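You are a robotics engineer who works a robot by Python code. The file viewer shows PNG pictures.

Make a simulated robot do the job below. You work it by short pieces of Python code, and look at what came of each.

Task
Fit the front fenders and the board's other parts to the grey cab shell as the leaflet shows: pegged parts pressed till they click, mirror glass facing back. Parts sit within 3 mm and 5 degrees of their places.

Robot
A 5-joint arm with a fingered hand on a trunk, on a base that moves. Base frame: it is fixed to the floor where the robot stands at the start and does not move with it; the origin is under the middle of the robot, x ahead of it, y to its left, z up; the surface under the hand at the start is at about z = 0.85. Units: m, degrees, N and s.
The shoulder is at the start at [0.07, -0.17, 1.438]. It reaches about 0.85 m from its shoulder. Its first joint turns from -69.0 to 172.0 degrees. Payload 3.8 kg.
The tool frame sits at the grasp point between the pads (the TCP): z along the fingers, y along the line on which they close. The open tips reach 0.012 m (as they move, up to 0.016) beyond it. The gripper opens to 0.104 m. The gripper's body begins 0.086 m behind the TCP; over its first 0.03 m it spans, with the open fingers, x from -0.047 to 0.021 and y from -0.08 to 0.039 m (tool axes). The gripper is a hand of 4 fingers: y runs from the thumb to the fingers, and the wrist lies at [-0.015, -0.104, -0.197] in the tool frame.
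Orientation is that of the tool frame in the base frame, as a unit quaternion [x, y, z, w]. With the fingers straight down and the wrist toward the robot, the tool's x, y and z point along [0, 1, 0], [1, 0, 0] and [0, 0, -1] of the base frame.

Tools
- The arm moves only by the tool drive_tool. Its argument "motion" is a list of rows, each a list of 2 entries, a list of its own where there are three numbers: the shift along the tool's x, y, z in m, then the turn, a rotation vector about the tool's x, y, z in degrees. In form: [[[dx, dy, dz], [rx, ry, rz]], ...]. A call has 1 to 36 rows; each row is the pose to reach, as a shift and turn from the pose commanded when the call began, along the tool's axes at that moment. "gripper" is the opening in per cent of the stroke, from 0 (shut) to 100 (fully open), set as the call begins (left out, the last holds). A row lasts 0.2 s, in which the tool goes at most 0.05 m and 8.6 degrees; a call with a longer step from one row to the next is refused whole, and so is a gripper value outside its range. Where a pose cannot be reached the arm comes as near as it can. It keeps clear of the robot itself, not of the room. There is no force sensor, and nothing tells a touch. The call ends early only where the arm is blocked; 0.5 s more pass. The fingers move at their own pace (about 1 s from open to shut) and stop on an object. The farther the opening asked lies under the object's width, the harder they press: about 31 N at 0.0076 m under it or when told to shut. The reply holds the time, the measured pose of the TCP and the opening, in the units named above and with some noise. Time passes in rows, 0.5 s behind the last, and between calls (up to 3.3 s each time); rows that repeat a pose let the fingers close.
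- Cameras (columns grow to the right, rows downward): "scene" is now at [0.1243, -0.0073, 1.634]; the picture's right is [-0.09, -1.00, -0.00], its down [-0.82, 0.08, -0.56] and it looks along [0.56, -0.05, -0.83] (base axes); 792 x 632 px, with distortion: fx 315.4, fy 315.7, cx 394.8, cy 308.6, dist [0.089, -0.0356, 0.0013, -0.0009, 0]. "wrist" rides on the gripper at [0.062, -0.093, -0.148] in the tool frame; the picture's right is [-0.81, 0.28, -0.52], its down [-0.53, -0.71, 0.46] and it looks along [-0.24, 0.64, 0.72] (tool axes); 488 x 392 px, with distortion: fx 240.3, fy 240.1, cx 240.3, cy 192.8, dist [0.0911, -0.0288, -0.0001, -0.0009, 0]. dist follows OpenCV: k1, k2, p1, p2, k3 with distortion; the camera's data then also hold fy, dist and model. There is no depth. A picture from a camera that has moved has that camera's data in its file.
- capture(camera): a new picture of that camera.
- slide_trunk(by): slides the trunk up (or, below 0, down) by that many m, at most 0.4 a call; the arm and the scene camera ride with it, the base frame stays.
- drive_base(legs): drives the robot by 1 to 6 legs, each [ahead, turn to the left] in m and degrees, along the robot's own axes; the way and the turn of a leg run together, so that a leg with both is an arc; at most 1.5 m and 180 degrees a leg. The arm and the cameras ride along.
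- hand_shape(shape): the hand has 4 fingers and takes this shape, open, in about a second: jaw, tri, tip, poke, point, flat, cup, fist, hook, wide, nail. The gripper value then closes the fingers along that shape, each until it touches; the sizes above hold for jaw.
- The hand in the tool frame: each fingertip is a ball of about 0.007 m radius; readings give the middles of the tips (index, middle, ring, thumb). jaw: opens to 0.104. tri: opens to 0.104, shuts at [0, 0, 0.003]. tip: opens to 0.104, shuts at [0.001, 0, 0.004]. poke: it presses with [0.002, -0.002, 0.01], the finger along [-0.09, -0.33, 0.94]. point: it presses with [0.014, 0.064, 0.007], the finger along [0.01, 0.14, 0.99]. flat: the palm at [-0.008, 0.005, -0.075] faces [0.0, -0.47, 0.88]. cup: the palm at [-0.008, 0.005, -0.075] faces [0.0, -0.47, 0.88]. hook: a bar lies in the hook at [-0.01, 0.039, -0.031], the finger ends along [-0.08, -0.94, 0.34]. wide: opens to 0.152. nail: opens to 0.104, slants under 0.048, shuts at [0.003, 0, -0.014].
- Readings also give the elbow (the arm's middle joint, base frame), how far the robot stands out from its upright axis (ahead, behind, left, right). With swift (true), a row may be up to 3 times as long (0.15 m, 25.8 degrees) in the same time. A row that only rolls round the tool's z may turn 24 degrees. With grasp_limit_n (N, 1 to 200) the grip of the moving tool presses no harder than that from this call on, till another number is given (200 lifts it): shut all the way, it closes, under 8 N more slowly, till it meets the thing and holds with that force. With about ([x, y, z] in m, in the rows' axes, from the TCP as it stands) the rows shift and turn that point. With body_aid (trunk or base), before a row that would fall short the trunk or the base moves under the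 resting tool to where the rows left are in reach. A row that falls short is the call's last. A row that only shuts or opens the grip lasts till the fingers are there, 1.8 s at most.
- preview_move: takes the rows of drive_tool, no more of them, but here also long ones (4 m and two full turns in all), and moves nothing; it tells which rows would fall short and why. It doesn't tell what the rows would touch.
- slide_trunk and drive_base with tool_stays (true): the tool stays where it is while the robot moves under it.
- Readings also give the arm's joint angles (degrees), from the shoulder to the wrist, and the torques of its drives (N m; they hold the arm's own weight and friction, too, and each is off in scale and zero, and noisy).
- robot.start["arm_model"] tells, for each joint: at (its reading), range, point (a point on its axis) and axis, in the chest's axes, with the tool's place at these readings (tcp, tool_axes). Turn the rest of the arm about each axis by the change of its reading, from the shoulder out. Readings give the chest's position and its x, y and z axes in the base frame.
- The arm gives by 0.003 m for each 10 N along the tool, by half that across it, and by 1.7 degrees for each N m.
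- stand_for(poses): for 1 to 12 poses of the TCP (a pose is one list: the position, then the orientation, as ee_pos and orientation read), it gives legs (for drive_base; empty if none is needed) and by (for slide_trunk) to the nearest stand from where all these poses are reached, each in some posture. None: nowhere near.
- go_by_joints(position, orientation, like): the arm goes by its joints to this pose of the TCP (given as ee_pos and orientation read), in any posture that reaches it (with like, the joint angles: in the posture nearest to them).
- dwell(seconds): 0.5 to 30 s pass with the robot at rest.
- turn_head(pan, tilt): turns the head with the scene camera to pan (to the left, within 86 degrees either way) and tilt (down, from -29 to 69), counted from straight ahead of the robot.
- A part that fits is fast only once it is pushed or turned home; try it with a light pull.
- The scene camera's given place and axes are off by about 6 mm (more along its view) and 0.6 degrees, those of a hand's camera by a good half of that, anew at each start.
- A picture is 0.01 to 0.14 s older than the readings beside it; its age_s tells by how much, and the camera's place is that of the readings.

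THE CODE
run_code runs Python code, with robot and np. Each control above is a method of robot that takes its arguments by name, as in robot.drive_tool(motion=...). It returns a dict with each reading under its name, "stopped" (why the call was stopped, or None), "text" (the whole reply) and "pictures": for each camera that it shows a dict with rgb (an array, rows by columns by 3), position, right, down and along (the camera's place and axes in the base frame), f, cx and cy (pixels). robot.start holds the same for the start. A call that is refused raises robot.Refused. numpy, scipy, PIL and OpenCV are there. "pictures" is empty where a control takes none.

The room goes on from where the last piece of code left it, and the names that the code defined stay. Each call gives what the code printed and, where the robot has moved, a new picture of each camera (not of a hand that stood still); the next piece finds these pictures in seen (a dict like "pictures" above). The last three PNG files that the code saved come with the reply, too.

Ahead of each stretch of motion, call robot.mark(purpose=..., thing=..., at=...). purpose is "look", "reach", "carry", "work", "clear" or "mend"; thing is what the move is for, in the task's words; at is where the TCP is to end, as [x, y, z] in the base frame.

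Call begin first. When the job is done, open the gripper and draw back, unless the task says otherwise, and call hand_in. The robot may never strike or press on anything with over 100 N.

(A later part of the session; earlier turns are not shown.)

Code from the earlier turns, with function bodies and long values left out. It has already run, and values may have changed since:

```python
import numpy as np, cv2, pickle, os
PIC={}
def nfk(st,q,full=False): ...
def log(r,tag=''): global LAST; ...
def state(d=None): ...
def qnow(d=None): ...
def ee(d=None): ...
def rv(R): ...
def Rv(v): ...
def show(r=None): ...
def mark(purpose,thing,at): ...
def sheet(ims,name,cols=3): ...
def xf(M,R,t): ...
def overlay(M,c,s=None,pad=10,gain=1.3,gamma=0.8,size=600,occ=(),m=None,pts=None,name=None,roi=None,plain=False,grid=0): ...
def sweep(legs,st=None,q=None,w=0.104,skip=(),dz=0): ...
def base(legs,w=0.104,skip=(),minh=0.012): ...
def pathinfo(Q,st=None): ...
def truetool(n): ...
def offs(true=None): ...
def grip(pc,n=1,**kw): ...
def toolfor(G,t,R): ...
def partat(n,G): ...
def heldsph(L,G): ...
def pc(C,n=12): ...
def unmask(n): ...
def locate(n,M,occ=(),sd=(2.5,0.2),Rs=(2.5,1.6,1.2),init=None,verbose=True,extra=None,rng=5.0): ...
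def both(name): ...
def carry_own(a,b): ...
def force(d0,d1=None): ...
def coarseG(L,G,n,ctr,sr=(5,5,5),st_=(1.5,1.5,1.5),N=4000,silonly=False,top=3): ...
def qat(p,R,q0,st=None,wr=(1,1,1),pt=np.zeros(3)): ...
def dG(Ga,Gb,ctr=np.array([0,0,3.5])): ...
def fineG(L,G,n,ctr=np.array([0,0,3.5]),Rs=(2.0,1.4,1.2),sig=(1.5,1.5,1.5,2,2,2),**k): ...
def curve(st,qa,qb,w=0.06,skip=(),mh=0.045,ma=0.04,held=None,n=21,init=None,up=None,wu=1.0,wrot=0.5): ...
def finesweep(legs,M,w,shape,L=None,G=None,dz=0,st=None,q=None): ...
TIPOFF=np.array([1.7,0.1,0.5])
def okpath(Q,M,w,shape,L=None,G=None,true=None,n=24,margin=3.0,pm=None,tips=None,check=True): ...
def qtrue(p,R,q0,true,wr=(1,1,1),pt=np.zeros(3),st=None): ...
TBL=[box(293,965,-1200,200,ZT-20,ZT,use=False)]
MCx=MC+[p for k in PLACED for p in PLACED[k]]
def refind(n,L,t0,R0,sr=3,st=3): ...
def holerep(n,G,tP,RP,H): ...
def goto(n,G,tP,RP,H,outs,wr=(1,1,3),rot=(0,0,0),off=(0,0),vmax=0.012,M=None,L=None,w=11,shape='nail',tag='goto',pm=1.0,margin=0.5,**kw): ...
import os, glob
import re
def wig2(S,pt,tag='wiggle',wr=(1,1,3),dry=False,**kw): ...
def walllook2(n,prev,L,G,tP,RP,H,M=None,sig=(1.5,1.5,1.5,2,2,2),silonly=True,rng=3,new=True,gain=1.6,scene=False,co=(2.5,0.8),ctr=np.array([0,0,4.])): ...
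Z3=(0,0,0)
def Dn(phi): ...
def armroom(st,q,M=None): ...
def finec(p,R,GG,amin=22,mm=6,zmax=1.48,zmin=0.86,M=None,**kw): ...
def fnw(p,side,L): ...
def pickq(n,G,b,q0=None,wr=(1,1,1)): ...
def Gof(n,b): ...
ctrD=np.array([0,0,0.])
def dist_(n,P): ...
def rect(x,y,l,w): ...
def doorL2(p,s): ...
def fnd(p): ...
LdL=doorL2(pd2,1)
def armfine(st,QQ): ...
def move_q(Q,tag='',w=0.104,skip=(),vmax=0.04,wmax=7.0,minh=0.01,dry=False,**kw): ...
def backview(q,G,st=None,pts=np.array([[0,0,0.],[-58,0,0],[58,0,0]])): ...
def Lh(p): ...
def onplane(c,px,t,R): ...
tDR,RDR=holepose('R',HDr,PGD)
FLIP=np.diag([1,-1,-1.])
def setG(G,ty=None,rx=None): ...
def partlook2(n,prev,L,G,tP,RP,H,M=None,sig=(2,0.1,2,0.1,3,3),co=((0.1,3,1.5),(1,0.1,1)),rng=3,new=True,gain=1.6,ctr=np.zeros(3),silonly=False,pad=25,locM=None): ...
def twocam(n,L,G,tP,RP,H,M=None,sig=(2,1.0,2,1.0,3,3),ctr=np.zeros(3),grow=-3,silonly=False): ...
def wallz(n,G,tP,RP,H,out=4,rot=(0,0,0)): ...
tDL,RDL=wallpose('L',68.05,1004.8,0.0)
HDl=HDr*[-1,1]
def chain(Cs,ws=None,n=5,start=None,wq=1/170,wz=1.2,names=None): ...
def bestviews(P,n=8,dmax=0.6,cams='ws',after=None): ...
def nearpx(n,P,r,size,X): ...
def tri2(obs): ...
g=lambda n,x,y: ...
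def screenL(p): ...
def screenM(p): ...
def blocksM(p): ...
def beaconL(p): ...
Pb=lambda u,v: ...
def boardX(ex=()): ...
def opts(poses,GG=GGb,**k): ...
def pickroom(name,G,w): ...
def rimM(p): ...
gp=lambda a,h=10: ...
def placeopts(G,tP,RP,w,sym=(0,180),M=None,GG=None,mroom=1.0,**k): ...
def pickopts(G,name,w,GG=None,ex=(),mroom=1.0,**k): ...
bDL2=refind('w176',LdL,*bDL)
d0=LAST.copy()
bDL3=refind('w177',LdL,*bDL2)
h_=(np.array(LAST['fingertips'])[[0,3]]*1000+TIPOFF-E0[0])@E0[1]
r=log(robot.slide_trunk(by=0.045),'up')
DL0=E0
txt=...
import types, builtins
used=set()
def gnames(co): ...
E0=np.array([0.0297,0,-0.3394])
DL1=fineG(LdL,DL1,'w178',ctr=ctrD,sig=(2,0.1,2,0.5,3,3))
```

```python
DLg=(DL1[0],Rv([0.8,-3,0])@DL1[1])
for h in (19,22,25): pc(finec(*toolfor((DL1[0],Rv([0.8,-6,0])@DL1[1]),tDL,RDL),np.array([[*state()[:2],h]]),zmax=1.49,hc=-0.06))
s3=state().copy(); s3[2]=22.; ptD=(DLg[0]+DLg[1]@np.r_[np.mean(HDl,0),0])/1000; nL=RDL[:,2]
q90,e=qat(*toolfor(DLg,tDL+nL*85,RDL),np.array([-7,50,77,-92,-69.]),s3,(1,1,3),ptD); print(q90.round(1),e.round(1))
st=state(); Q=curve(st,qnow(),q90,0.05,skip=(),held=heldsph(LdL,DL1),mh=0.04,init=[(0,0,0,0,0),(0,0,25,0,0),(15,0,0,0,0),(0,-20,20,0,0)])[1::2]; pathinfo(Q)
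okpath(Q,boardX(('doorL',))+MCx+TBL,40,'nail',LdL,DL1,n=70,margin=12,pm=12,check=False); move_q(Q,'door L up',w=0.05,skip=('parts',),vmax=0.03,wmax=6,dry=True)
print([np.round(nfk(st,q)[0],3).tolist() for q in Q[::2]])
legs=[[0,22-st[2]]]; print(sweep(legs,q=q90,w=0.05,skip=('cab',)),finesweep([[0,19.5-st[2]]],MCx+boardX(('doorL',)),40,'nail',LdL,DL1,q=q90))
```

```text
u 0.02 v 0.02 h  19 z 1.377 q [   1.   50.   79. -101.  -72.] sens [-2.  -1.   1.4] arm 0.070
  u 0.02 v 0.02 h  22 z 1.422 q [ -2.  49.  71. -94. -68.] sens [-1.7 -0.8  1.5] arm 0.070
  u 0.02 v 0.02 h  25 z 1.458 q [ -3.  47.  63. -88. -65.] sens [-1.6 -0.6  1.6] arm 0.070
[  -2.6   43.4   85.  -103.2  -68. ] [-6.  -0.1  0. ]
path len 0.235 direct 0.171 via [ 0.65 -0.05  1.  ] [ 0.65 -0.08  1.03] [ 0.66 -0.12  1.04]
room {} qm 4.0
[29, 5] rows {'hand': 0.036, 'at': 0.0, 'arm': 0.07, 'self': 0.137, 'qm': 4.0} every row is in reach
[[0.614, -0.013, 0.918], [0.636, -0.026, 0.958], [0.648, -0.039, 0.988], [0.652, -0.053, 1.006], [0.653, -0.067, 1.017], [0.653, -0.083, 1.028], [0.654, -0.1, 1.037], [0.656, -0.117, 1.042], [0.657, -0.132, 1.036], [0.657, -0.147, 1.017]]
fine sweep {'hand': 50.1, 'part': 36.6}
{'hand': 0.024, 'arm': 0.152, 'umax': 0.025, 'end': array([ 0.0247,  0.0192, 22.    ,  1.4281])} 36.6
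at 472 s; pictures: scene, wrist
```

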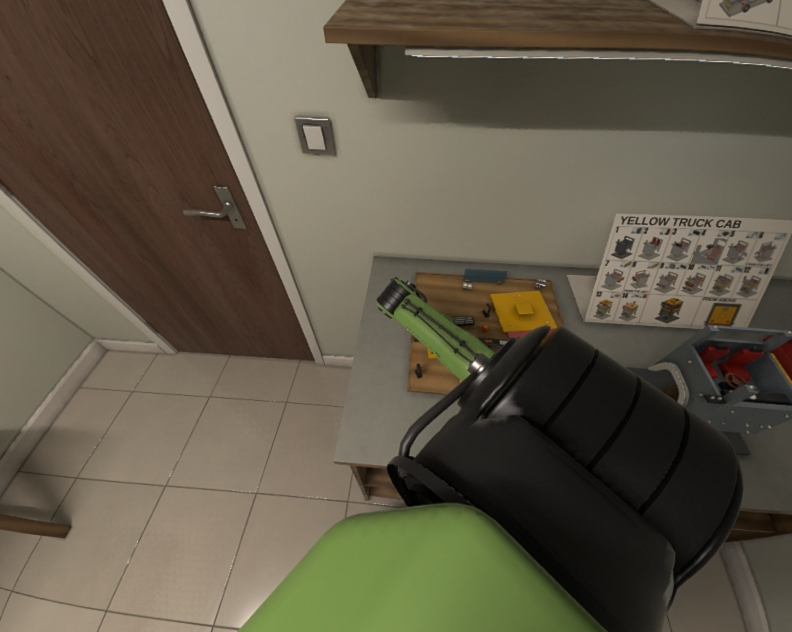

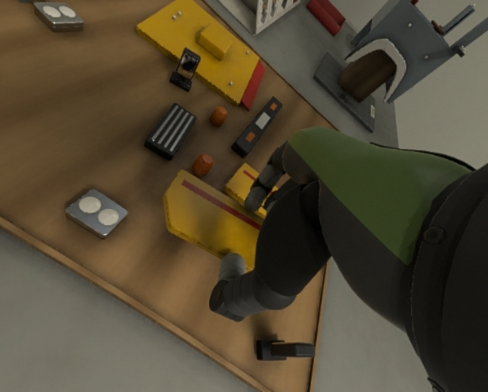

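```python
move_q(Q,'door L up',w=0.05,skip=('parts',),vmax=0.03,wmax=6)
base([[0,22.3-state()[2]]],w=0.05,skip=('cab',)); show()
DL2=partlook2('179','w154',LdL,DL1,tDL,RDL,HDl,rng=7,co=((0.1,5,1.5),(1,0.1,1)),sig=(2,0.1,2,0.3,3,3)); zW=wallz('w179',DL2,tDL,RDL,HDl)
```

```text
[29, 5] rows {'hand': 0.036, 'at': 0.0, 'arm': 0.07, 'self': 0.137, 'qm': 4.0} every row is in reach
t 479.2 stop None | st [ 0.0244  0.0191 50.6529  1.4281] q [  -2.6   43.4   85.2 -103.6  -67.8] 
  tcp [ 0.6525 -0.1543  1.0075] y [-0.0291  0.0893 -0.9956] z [ 0.378  -0.921  -0.0937] w 0.0381 nail
{'hand': 0.025, 'arm': 0.153, 'umax': 0.024, 'end': array([ 0.0244,  0.0191, 22.3   ,  1.4281])}
base None [ 0.0246  0.0194 22.557   1.4281]
t 481.2 stop None | st [ 0.0246  0.0194 22.557   1.4281] q [  -2.7   43.4   85.4 -103.6  -67.7] 
  tcp [ 0.4975 -0.4299  1.007 ] y [ 0.0177  0.0915 -0.9956] z [-0.1034 -0.9903 -0.0929] w 0.0381 nail
tx=-0.04(0.05) ty=-0.07(0.10) tz=0.05(0.16) rx=0.13(0.16) ry=-0.52(0.31) rz=0.35(0.21)
   w179:n409/0.22
   change in hand: at ctr [ 0.  -0.1  0.1] deg [ 0.2 -2.6  1. ]
w179 n 1363 mad 0.37 true-cam [ 0.7  1.8 -2.3] [-0.02  0.04  0.02] true-ee [ 1.5  2.5 -2.9] true-fk [ 0.7  1.8 -2.3]
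w179 holes off their pegs (x,y,out): [[-3.7, -0.2, 91.5], [-4.1, -2.1, 92.8]] deg [-6.4  0.1 -1.7]
tips [[2.0, 26.1, -13.9], [2.9, -27.9, -15.1]] G [ 4.6  0.4 -0.6] [-1.1 -5.2  0.7]
left now [-0.1  0.  -0. ] trunk for square 1.4271 (now 1.4281) [ -5.   48.9  73.4 -93.1 -68.8]
at 481 s; pictures: scene, wrist, a.png
```

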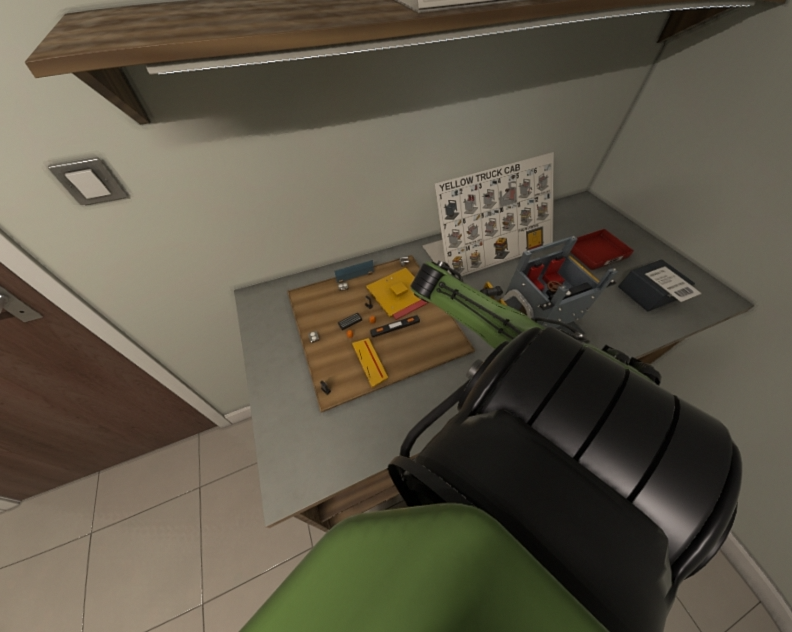

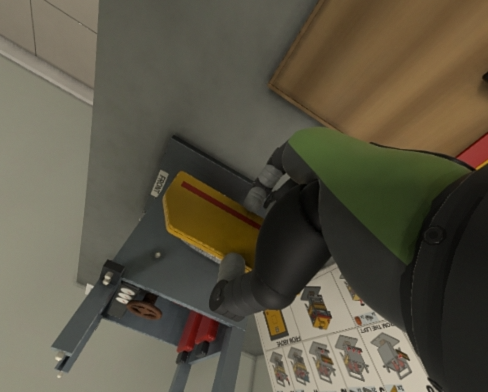

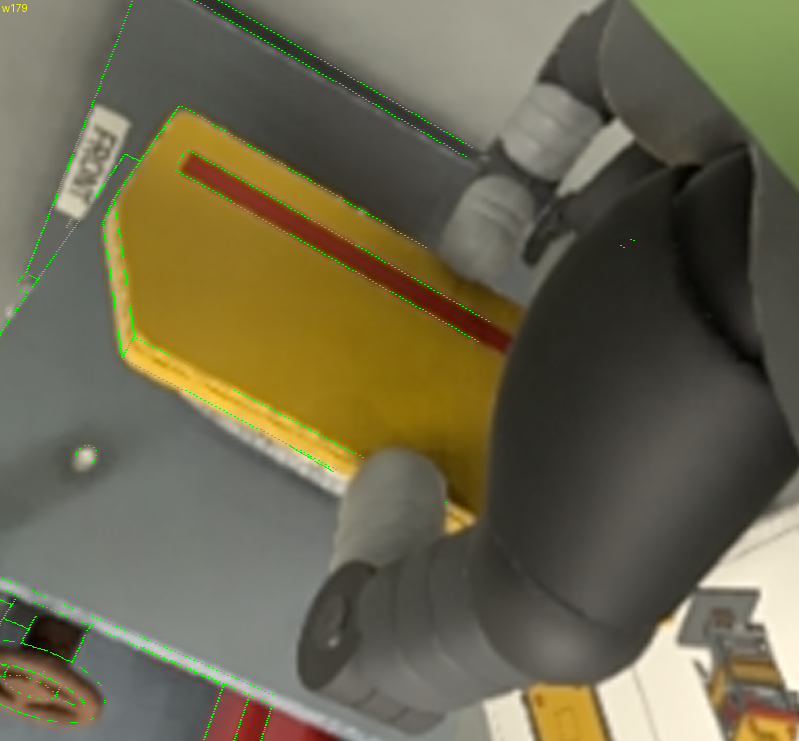

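```python
r=goto('w179',DL2,tDL,RDL,HDl,[60,35,18,8.5],M=MCx,L=LdL,w=40,margin=2,vmax=0.02)
DL3=partlook2('180','w179',LdL,DL2,tDL,RDL,HDl,sig=(2,0.1,2,0.3,3,3))
```

```text
left over (part axes) [-0.3  0.  -0. ]
room {'index': (5.9, 1.0), 'middle': (16.5, 1.0), 'ring': (18.9, 1.0), 'thumb': (14.5, 1.0), 'part': (5.2, 1.0)} qm 11.4
[6] rows {'hand': 0.222, 'at': 0.99, 'arm': 0.07, 'self': 0.202, 'qm': 11.4} every row is in reach
t 482.8 stop None | st [ 0.024   0.0189 22.6017  1.4281] q [ -5.1  48.7  73.8 -93.3 -68.6] 
  tcp [ 0.493  -0.5145  1.0063] y [-0.01   -0.0138 -0.9999] z [-0.0959 -0.9953  0.0147] w 0.0381 nail
tx=0.10(0.05) ty=-0.04(0.09) tz=-0.10(0.15) rx=0.64(0.17) ry=1.18(0.32) rz=-0.99(0.21)
   w180:n419/0.22
   change in hand: at ctr [-0.2 -0.  -0.1] deg [ 0.6  1.4 -1.2]
w180 n 1725 mad 0.30 true-cam [ 1.4  2.4 -2.4] [0.04 0.09 0.06] true-ee [ 1.2  2.6 -1.9] true-fk [ 1.4  2.4 -2.4]
w180 holes off their pegs (x,y,out): [[-0.3, -1.1, 7.1], [-0.2, 0.0, 8.5]] deg [ 0.2 -1.3  1. ]
tips [[2.0, 26.1, -13.9], [2.9, -27.9, -15.1]] G [ 4.4  0.2 -0.8] [-0.5 -3.7 -0.4]
at 483 s; pictures: scene, wrist, a.png
```

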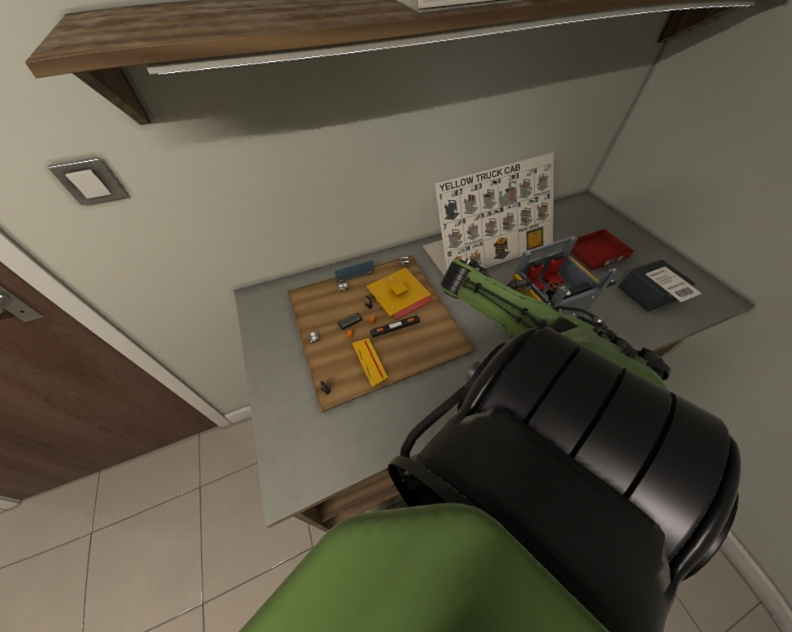

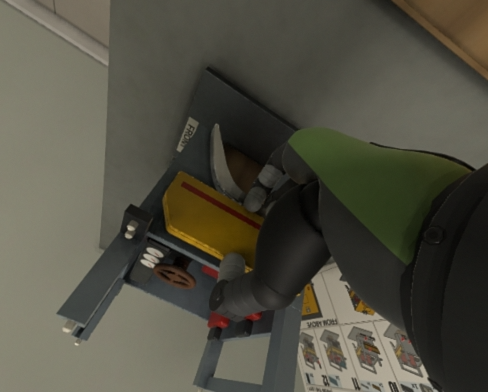

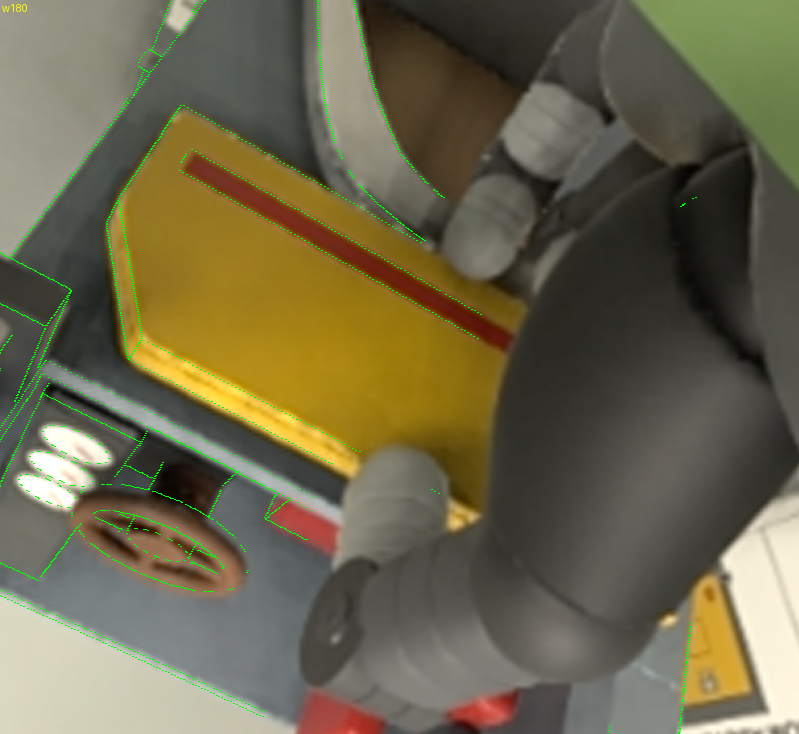

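```python
DL3s=twocam('180',LdL,DL3,tDL,RDL,HDl,sig=(2,0.3,2,0.5,3,1),grow=-6)
sheet([overlay(xf(LdL,*partat(n,DL3)[::-1]),n,size=750,gain=1.6,roi=(145,155,265,275)) for n in ('w179','w180')],'/workdir/a.png',2)
```

```text
tx=0.02(0.05) ty=-0.41(0.19) tz=-0.49(0.26) rx=0.56(0.22) ry=0.10(0.29) rz=0.02(0.21)
   w180:n413/0.19 s180:n24/0.40
   change in hand: at ctr [ 0.  -0.4 -0.5] deg [0.6 0.1 0. ]
w180 holes off their pegs (x,y,out): [[-0.4, -0.8, 7.6], [-0.2, 0.5, 9.0]] deg [ 0.8 -1.4  1.1]
at 483 s; pictures: b.png, a.png
```

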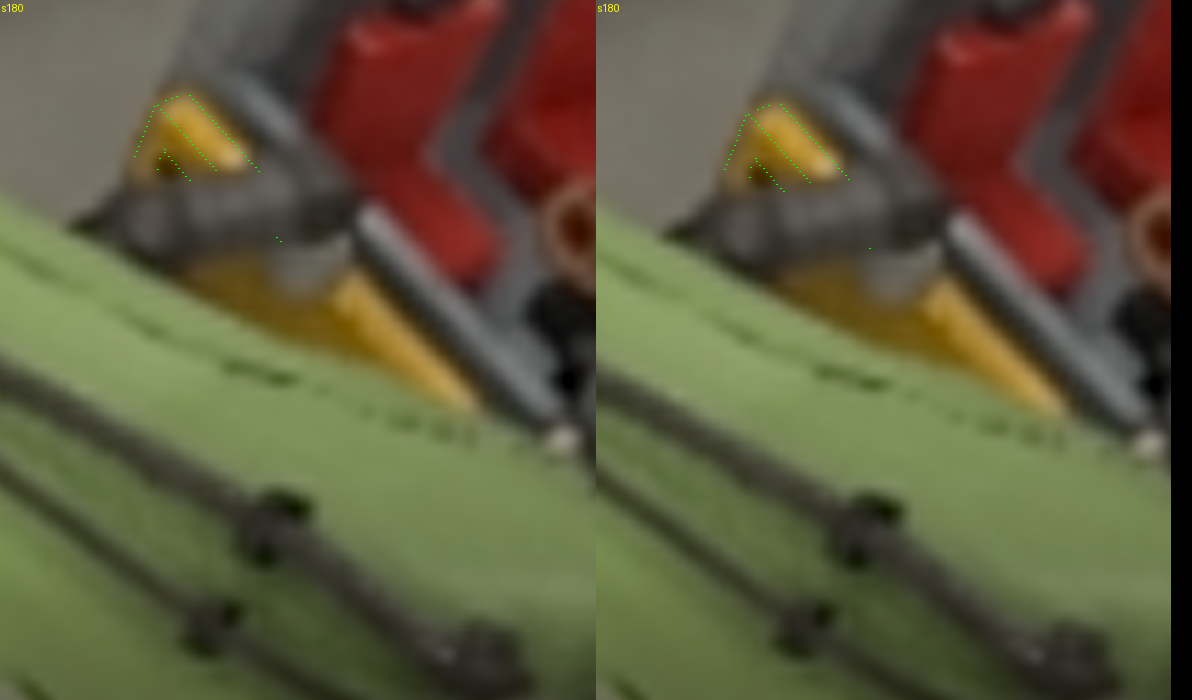

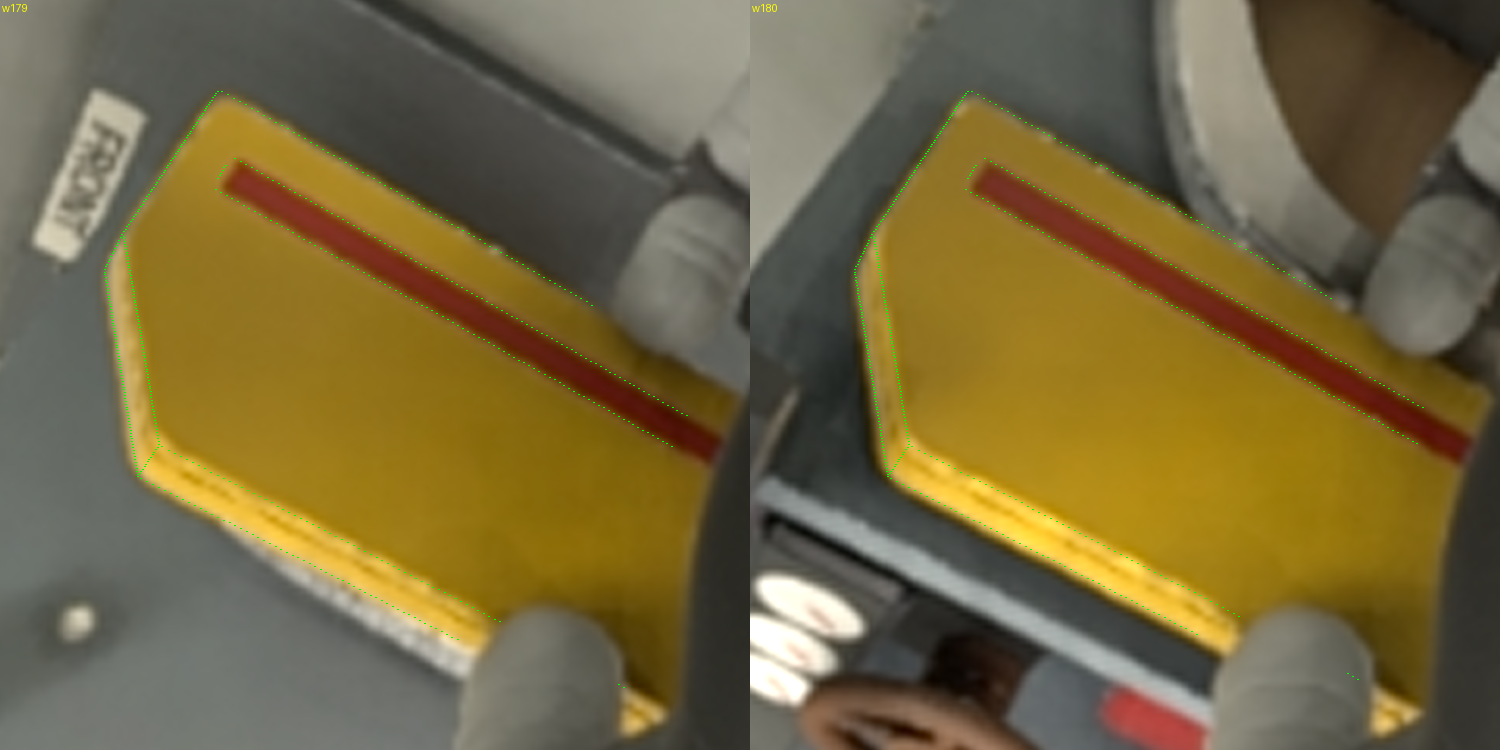

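```python
DL4=(0.5*(DL3[0]+DL3s[0]),Rv([0.3,-0.3,0.2])@DL3[1])
mark('work','left door',tDL/1000); d0=LAST.copy()
r=goto('w180',DL4,tDL,RDL,HDl,[7,5.5,4,2.2],w=40,vmax=0.0025); print(force(d0))
DL5=partlook2('181','w180',LdL,DL4,tDL,RDL,HDl,sig=(2,0.1,2,0.5,3,0.5),co=None)
```

```text
left over (part axes) [ 1.1 -0.1  0.1]
[5] rows {'hand': 0.222, 'at': 0.0, 'arm': 0.07, 'self': 0.224, 'qm': 21.7} every row is in reach
t 484.0 stop None | st [ 0.0251  0.019  22.6098  1.4289] q [ -6.1  49.2  74.3 -92.3 -67.9] 
  tcp [ 0.4925 -0.5184  1.0075] y [ 0.     -0.0216 -0.9998] z [-0.0873 -0.9959  0.0216] w 0.0382 nail
[ 0.4 -1.7 -0.5]
tx=-0.01(0.06) ty=-0.10(0.10) tz=-0.17(0.15) rx=-0.07(0.17) ry=0.37(0.28) rz=-0.41(0.18)
   w181:n414/0.20
   change in hand: at ctr [-0.  -0.1 -0.2] deg [-0.1  0.4 -0.4]
w181 n 1704 mad 0.32 true-cam [-0.5  2.3 -3.4] [-0.02  0.06  0.01] true-ee [ 1.2  3.1 -2.6] true-fk [-0.5  2.3 -3.4]
w181 holes off their pegs (x,y,out): [[0.1, -0.1, 4.4], [0.2, 0.5, 4.9]] deg [ 0.9 -0.6  0.6]
tips [[2.0, 26.1, -13.9], [2.9, -27.9, -15.1]] G [ 4.4 -0.1 -1.2] [-0.3 -3.7 -0.6]
at 484 s; pictures: scene, wrist, a.png
```

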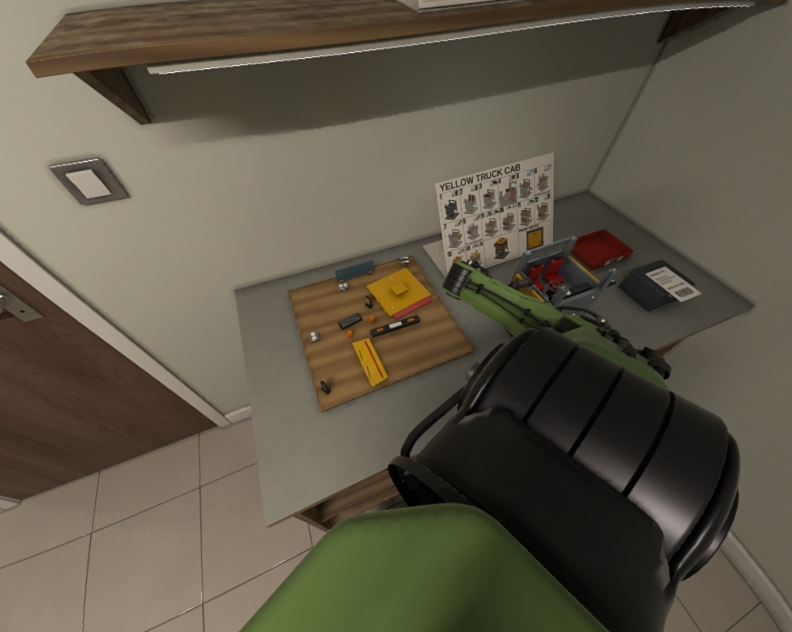

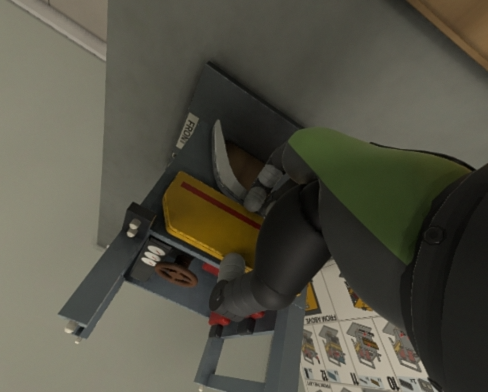

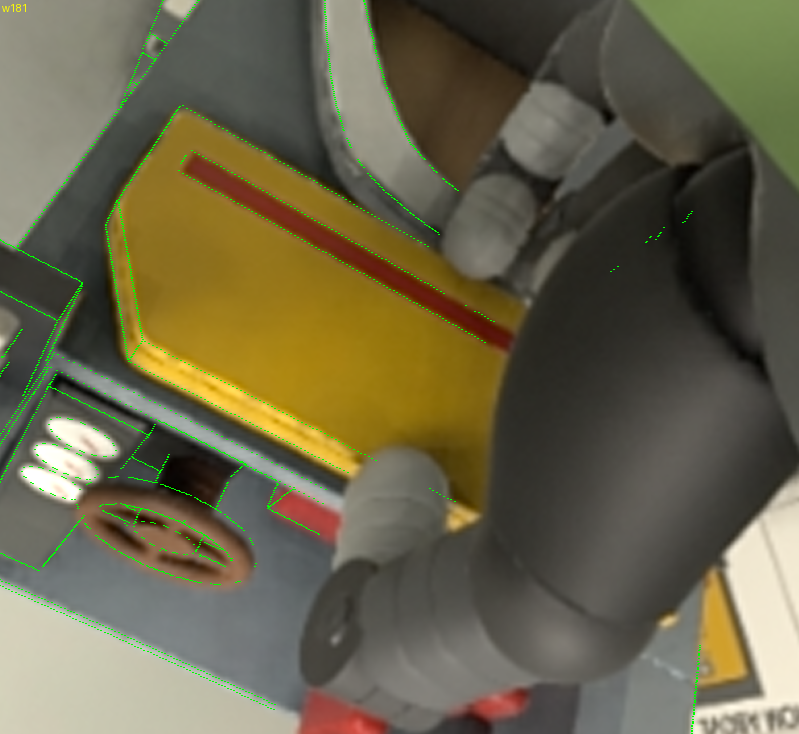

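```python
def rock(pt,RP,r=0.8,a=0.7,push=1.0,wr=(1,1,3)):
    x,y,n=RP.T; S=[]
    for k,(th,s) in enumerate(((-90,0),(0,1),(90,1),(180,-1),(-90,-1))):
        S.append((-n*push+r*(x*np.cos(np.radians(th))+y*np.sin(np.radians(th))),n*a*s))
    S.append((-n*push,n*0)); return wig2(S,pt,wr=wr)
ptD=(DL5[0]+DL5[1]@np.r_[np.mean(HDl,0),0])/1000
r=rock(ptD,RDL,0.8,0.6,1.2); print(force(d0))
DL6=partlook2('182','w181',LdL,DL5,tDL,RDL,HDl,sig=(2,0.1,2,1.0,3,0.5),co=((1,2,0.3),(0.5,0.1,1)))
```

```text
planned turn [-0.06  0.01 -0.01] shift [-0.  -1.2 -0. ]
wiggle went [-0.   0.1 -0.2] [-0.02 -0.13 -0.05] w 0.038 None
[-0.7 -1.9  0.5]
tx=-0.09(0.06) ty=-0.09(0.10) tz=-0.02(0.15) rx=-0.37(0.18) ry=-0.73(0.28) rz=0.60(0.18)
   w182:n422/0.21
   change in hand: at ctr [ 0.2 -0.1  0.1] deg [ 0.2 -0.4  0.6]
w182 n 1615 mad 0.33 true-cam [ 0.2  2.4 -2.9] [-0.05  0.01  0.07] true-ee [ 0.5  2.  -3.6] true-fk [ 0.2  2.4 -2.9]
w182 holes off their pegs (x,y,out): [[-0.3, 0.7, 4.7], [-0.3, 0.4, 4.7]] deg [ 1.2 -0.2 -0.3]
tips [[2.0, 26.1, -13.9], [2.9, -27.9, -15.1]] G [ 4.6 -0.1 -1.1] [-0.1 -4.1 -0. ]
at 485 s; pictures: scene, wrist, a.png
```

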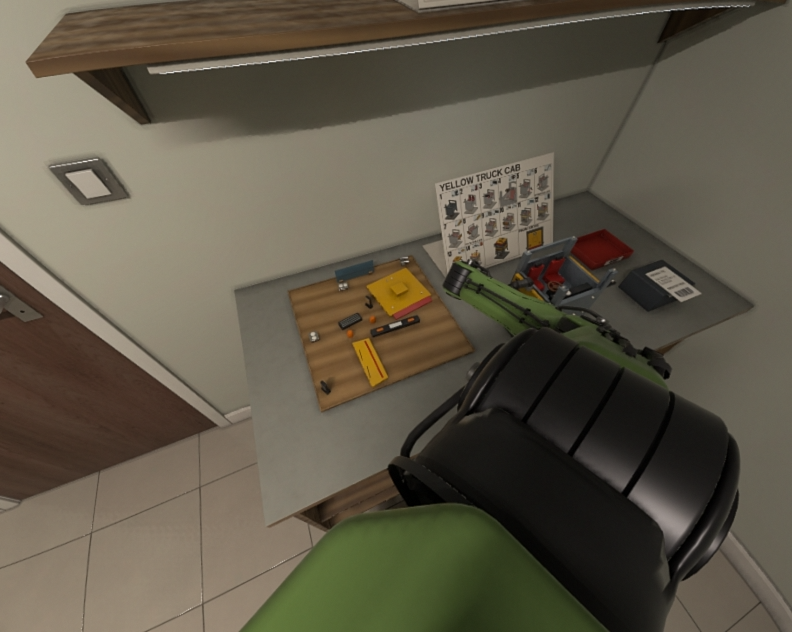

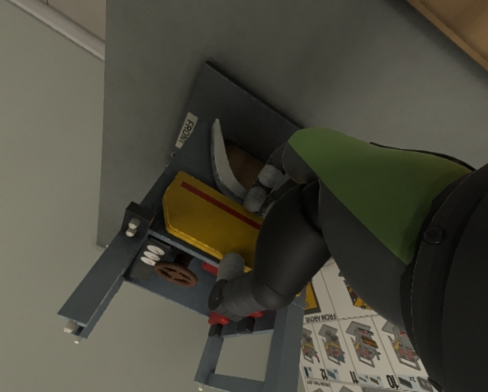

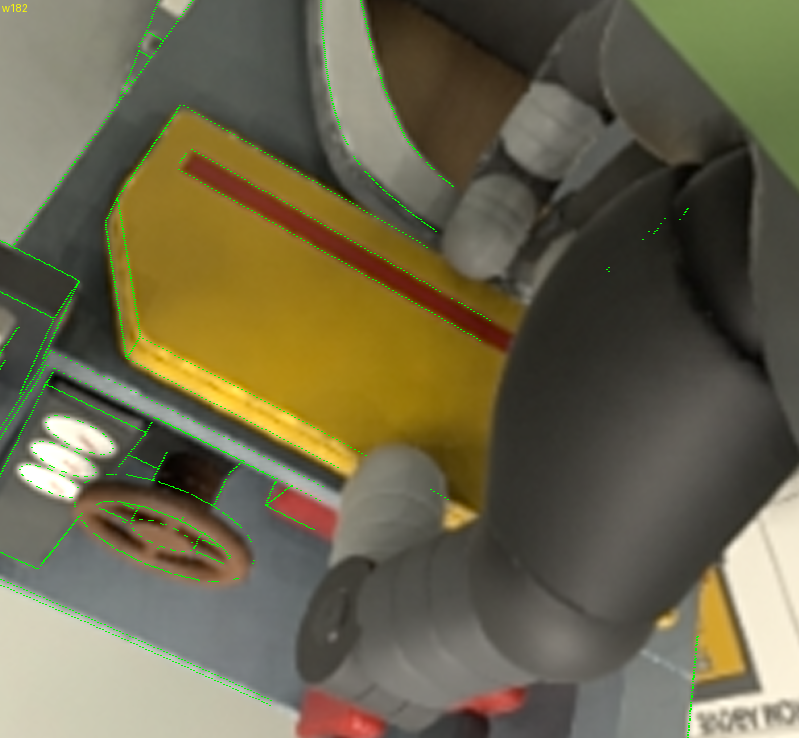

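```python
r=wig2([(-nL*1.5-RDL[:,1]*0.3,Z3),(-nL*3-RDL[:,1]*0.4,Z3)],ptD); print(force(d0))
DL7=partlook2('183','w182',LdL,DL6,tDL,RDL,HDl,sig=(2,0.1,2,1.5,3,0.5),co=((1.5,2,0.3),(0.5,0.1,1)))
sheet([overlay(MCx,n,size=650,gain=1.8,roi=(195,150,295,290),plain=True) for n in ('w180','w182','w183')],'/workdir/b.png',3)
```

```text
planned turn [-0.12  0.01 -0.01] shift [-0.  -3.  -0.4]
wiggle went [0.6 0.4 0. ] [-0.05 -0.13  0.03] w 0.038 None
[-0.8 -6.7 -1.5]
tx=0.01(0.05) ty=-0.09(0.10) tz=-0.07(0.15) rx=-0.39(0.18) ry=-0.31(0.28) rz=0.31(0.18)
   w183:n420/0.21
   change in hand: at ctr [ 0.2 -0.1 -0.2] deg [-0.4  0.3  0.3]
w183 n 1638 mad 0.32 true-cam [-0.4  1.7 -3.1] [-0.06  0.11  0.05] true-ee [ 0.5  2.  -3.7] true-fk [-0.4  1.7 -3.1]
w183 holes off their pegs (x,y,out): [[-0.1, 0.8, 4.4], [-0.2, 0.1, 4.8]] deg [ 0.9 -0.5 -0.6]
tips [[2.0, 26.1, -13.9], [2.9, -27.9, -15.1]] G [ 4.8 -0.2 -1.3] [-0.4 -3.8  0.3]
at 486 s; pictures: scene, wrist, a.png, b.png
```

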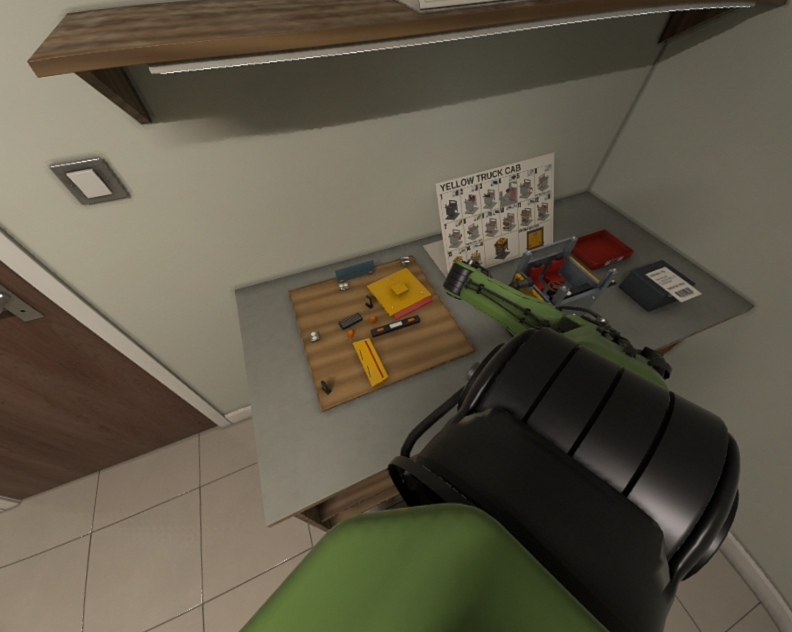

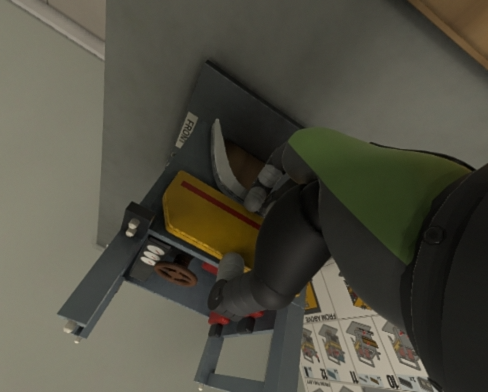

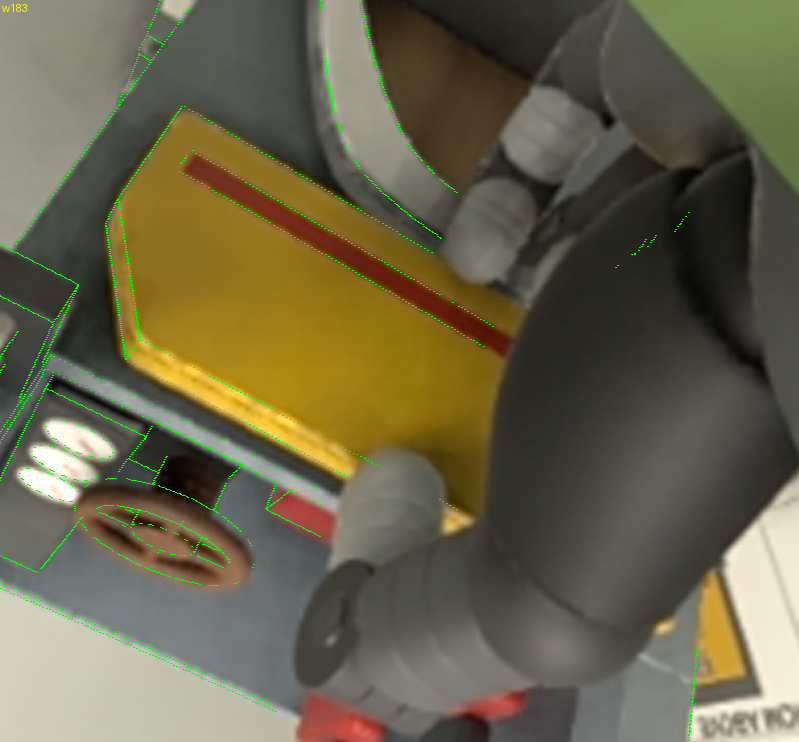

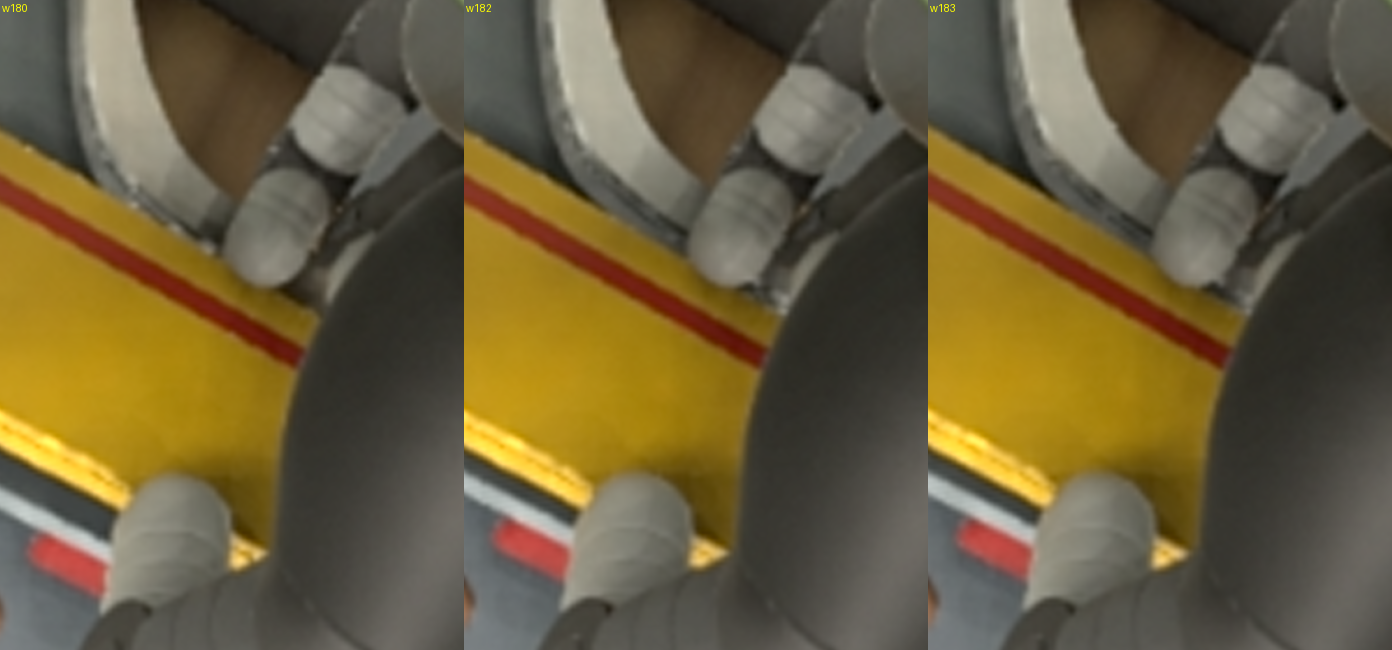

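```python
yL=RDL[:,1]
r=wig2([(nL*2,Z3),(nL*2-yL*1.0,Z3),(nL*2-yL*2.0,Z3),(nL*0.5-yL*1.8,Z3)],ptD); print(force(d0))
DL8=partlook2('184','w183',LdL,DL7,tDL,RDL,HDl,sig=(2,1.0,2,1.5,3,0.5),co=((1.5,2,0.3),(0.5,0.5,1))); holerep('w184',DL7,tDL,RDL,HDl)
```

```text
planned turn [ 0.2  -0.02  0.02] shift [ 0.   0.5 -1.8]
wiggle went [-0.1 -0.1 -1.9] [ 0.27 -0.06 -0.07] w 0.0381 None
[ 0.7 -6.7 -3.7]
tx=0.04(0.05) ty=-1.25(0.29) tz=-1.56(0.39) rx=0.62(0.28) ry=-0.49(0.30) rz=0.57(0.21)
   w184:n430/0.12
   change in hand: at ctr [ 0.4 -1.4 -1.5] deg [0.5 0.6 0.7]
w184 n 1658 mad 0.33 true-cam [-0.2  1.6 -3.1] [-0.04  0.1   0.06] true-ee [ 0.8  2.9 -2.5] true-fk [-0.2  1.6 -3.1]
w184 holes off their pegs (x,y,out): [[0.2, 0.5, 5.6], [-0.0, -0.9, 6.6]] deg [ 1.1 -1.1 -1.3]
tips [[2.3, 25.7, -14.3], [3.0, -28.4, -13.0]] G [ 5.2 -1.5 -2.9] [ 0.1 -3.2  1. ]
w184 holes off their pegs (x,y,out): [[-0.1, -1.1, 4.2], [-0.2, -1.9, 4.7]] deg [ 0.6 -0.5 -0.6]
at 487 s; pictures: scene, wrist, a.png
```

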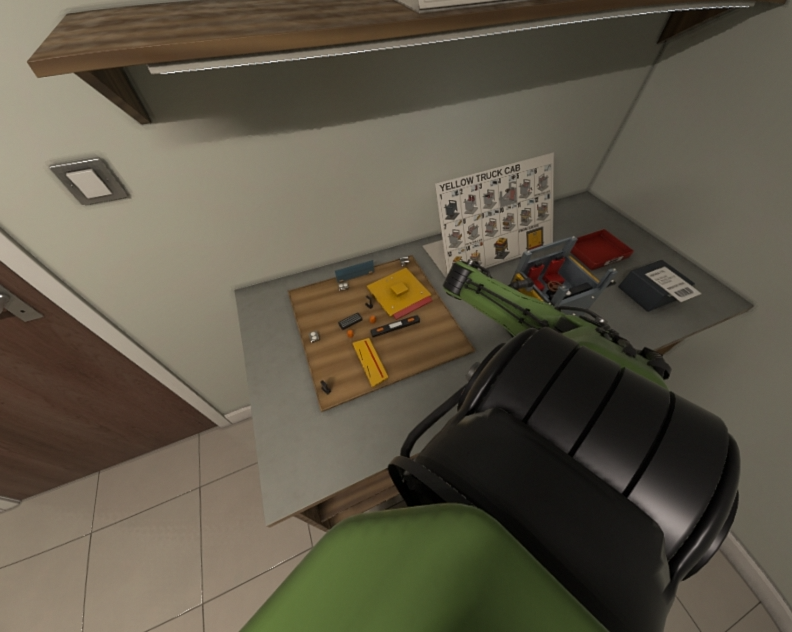

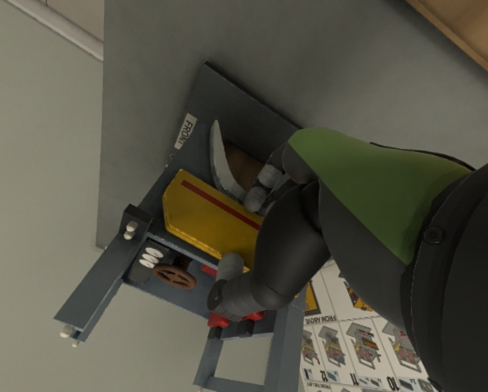

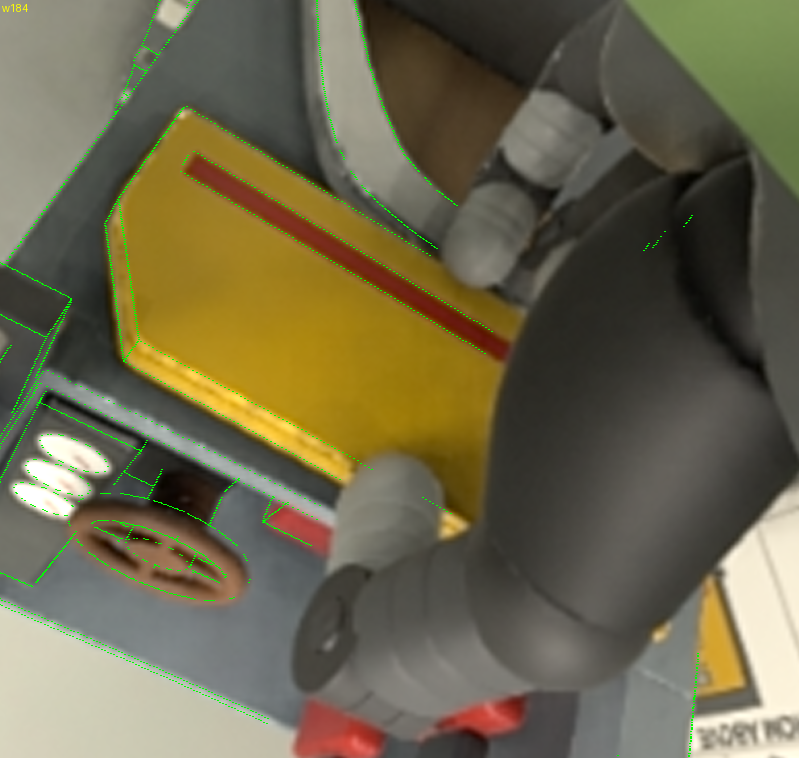

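```python
def tipsin(n,tP,RP):
    pt_,Rt_=truetool(n); tp=pt_*1000+(np.array(PIC[n]['read']['fingertips'])[[0,3]]*1000+TIPOFF)@Rt_.T
    return ((pt_*1000-tP)@RP).round(1).tolist(),((tp-tP)@RP).round(1).tolist(),rv(RP.T@Rt_@FLIP).round(1).tolist()
for n in ('w166','w167','w168','w169','w170','w171'): print(n,*tipsin(n,tDR,RDR))
for n in ('w180','w181','w182','w183','w184'): print(n,*tipsin(n,tDL,RDL))
# index tip in the picture, as a measure of its give
sheet([overlay(MCx,n,size=400,gain=2.0,roi=(238,160,288,220),plain=True) for n in ('w166','w167','w168','w169','w180','w182','w183','w184')],'/workdir/a.png',4)
```

```text
w166 [-0.7, -0.3, 7.5] [[-0.4, -26.8, 20.5], [-0.6, 26.0, 22.0]] [0.3, -9.3, 0.1]
w167 [-0.2, -0.3, 2.5] [[0.0, -26.7, 15.7], [-0.6, 27.7, 17.1]] [-0.0, -9.3, -0.1]
w168 [-0.0, -0.6, 1.6] [[0.5, -27.3, 16.8], [0.7, 26.9, 16.0]] [-0.2, -9.4, -0.2]
w169 [1.2, -0.3, 2.7] [[1.8, -28.8, 17.5], [1.3, 29.9, 16.2]] [-0.3, -9.3, -0.2]
w170 [-31.4, -0.4, 3.0] [[-27.4, -29.0, 16.9], [-28.1, 29.7, 16.4]] [0.3, 4.5, -0.2]
w171 [-31.0, -0.0, 0.9] [[-26.1, -26.6, 14.1], [-25.8, 27.9, 15.1]] [0.2, 4.3, -0.2]
w180 [-4.6, -0.4, 6.5] [[-1.8, -26.7, 19.9], [-1.6, 27.2, 21.9]] [0.8, -5.0, 0.6]
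w181 [-4.1, 0.1, 3.0] [[-1.4, -26.4, 16.1], [-0.6, 27.6, 18.5]] [1.2, -4.3, -0.1]
w182 [-4.8, 0.5, 3.2] [[-2.2, -26.0, 16.3], [-1.2, 27.9, 18.7]] [1.2, -4.3, -0.3]
w183 [-4.8, 0.3, 2.9] [[-2.2, -26.2, 15.9], [-1.2, 27.8, 18.4]] [1.3, -4.3, -0.3]
w184 [-4.8, -1.6, 2.7] [[-2.0, -27.7, 16.3], [-0.9, 26.5, 16.1]] [1.0, -4.3, -0.3]
at 487 s; pictures: a.png
```

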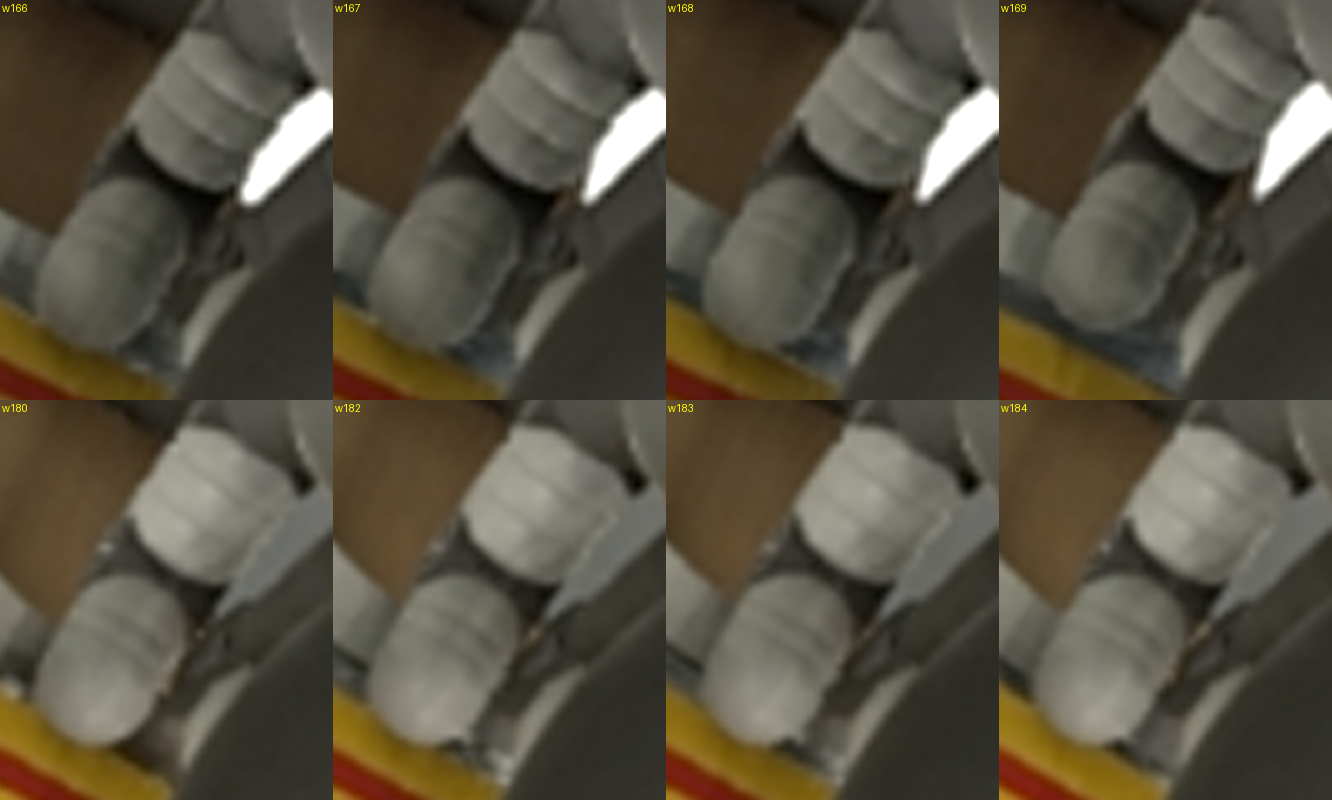

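```python
mark('mend','left door',tDL/1000)
DLm=(np.array([4.8,-0.4,-1.5]),Rv([-0.2,-3.8,0.1])@FLIP)
zT=wallz('w184',DLm,tDL,RDL,HDl,out=2.5,rot=(-4.0,0,0)); dz=zT-state()[3]; print(dz)
st,q,dp,dR=offs(truetool('w184')); c=np.r_[np.mean(HDl,0),0]; ptD=(DLm[0]+DLm[1]@c)/1000; R2=RDL@Rv([-4.0,0,0]); Q=[]
for o,f in ((9,0),(14,0.3),(15,1.0)):
    p,R=toolfor(DLm,tDL+RDL@(c+[0,0,o])-R2@c-np.array([0,0,dz*1000*f]),R2); q=qtrue(p,R,q,truetool('w184'),wr=(1,1,3),pt=ptD); Q.append(q); print((DLm[1].T@qtrue.err).round(1))
okpath(Q,MCx,40,'nail',LdL,DLm,truetool('w184'),margin=2,pm=3,tips=LAST['fingertips'])
move_q(Q,'back off',w=0.02,skip=('cab','table','parts'),vmax=0.012)
print(finesweep([],MCx,40,'nail',LdL,DLm,dz=dz))
r=log(robot.slide_trunk(by=float(dz)),'up'); print(r['stopped'],state())
DL9=partlook2('185','w180',LdL,DLm,tDL,RDL,HDl,sig=(2,0.1,2,0.5,3,0.5),co=((0.5,2,0.3),(0.5,0.1,1))); DL9s=twocam('185',LdL,DL9,tDL,RDL,HDl,sig=(2,1,2,1,3,1),grow=-6)
```

```text
left now [ 5.  -0.5  0.4] trunk for square 1.4814 (now 1.4289) [ -2.4  45.2  63.9 -82.6 -69.9]
0.052453729370010915
[ 4.6 -0.5  0.3]
[ 2.9 -0.2  0.2]
[-0.6  0.  -0. ]
room {'index': (1.2, 0.0), 'middle': (11.8, 0.0), 'ring': (14.4, 0.0), 'thumb': (7.6, 0.0), 'part': (3.0, 0.22)} qm 22.3
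[7] rows {'hand': 0.202, 'at': 0.99, 'arm': 0.07, 'self': 0.207, 'qm': 22.3} every row is in reach
!! stopped in row 7: the arm was blocked; the commanded pose is now the measured one []
t 488.9 stop stopped in row 7: the arm was blocked; the commanded pose is now the measured one | st [ 0.019   0.0251 22.5893  1.4284] q [ -3.5  46.9  69.8 -88.6 -69.6] 
  tcp [ 0.4942 -0.5105  0.9873] y [ 0.0005  0.0244 -0.9997] z [-0.0817 -0.9964 -0.0244] w 0.0408 nail
fine sweep {'hand': 10.5, 'part': -2.5}
-2.5
None [ 0.0234  0.0175 22.6098  1.4835]
tx=-0.14(0.11) ty=0.01(0.10) tz=-1.13(0.32) rx=0.08(0.42) ry=-3.42(0.52) rz=-0.21(0.32)
   w185:n111/0.17
   change in hand: at ctr [-0.1  0.  -4.2] deg [-0.5  0.2  0.1]
w185 n 1658 mad 0.36 true-cam [ 2.1  3.9 -3.9] [0.15 0.12 0.07] true-ee [ 0.4  3.2 -1.8] true-fk [ 2.1  3.9 -3.9]
w185 holes off their pegs (x,y,out): [[-3.6, 17.3, 13.1], [-3.6, 17.5, 14.2]] deg [-3.7 -0.3  0.2]
tips [[3.0, 14.6, -13.1], [2.0, -17.0, -13.4]] G [ 4.7 -0.4 -5.7] [-0.7 -3.6  0.2]
tx=-0.04(0.14) ty=0.25(0.35) tz=0.20(0.52) rx=-0.29(0.73) ry=-0.26(0.73) rz=0.09(0.38)
   w185:n109/0.18 s185:n13/0.49
   change in hand: at ctr [-0.   0.2  0.2] deg [-0.3 -0.3  0.1]
w185 holes off their pegs (x,y,out): [[-3.6, 17.1, 13.0], [-3.6, 17.2, 13.9]] deg [-4.  -0.1  0.1]
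at 491 s; pictures: scene, wrist, a.png, b.png
```

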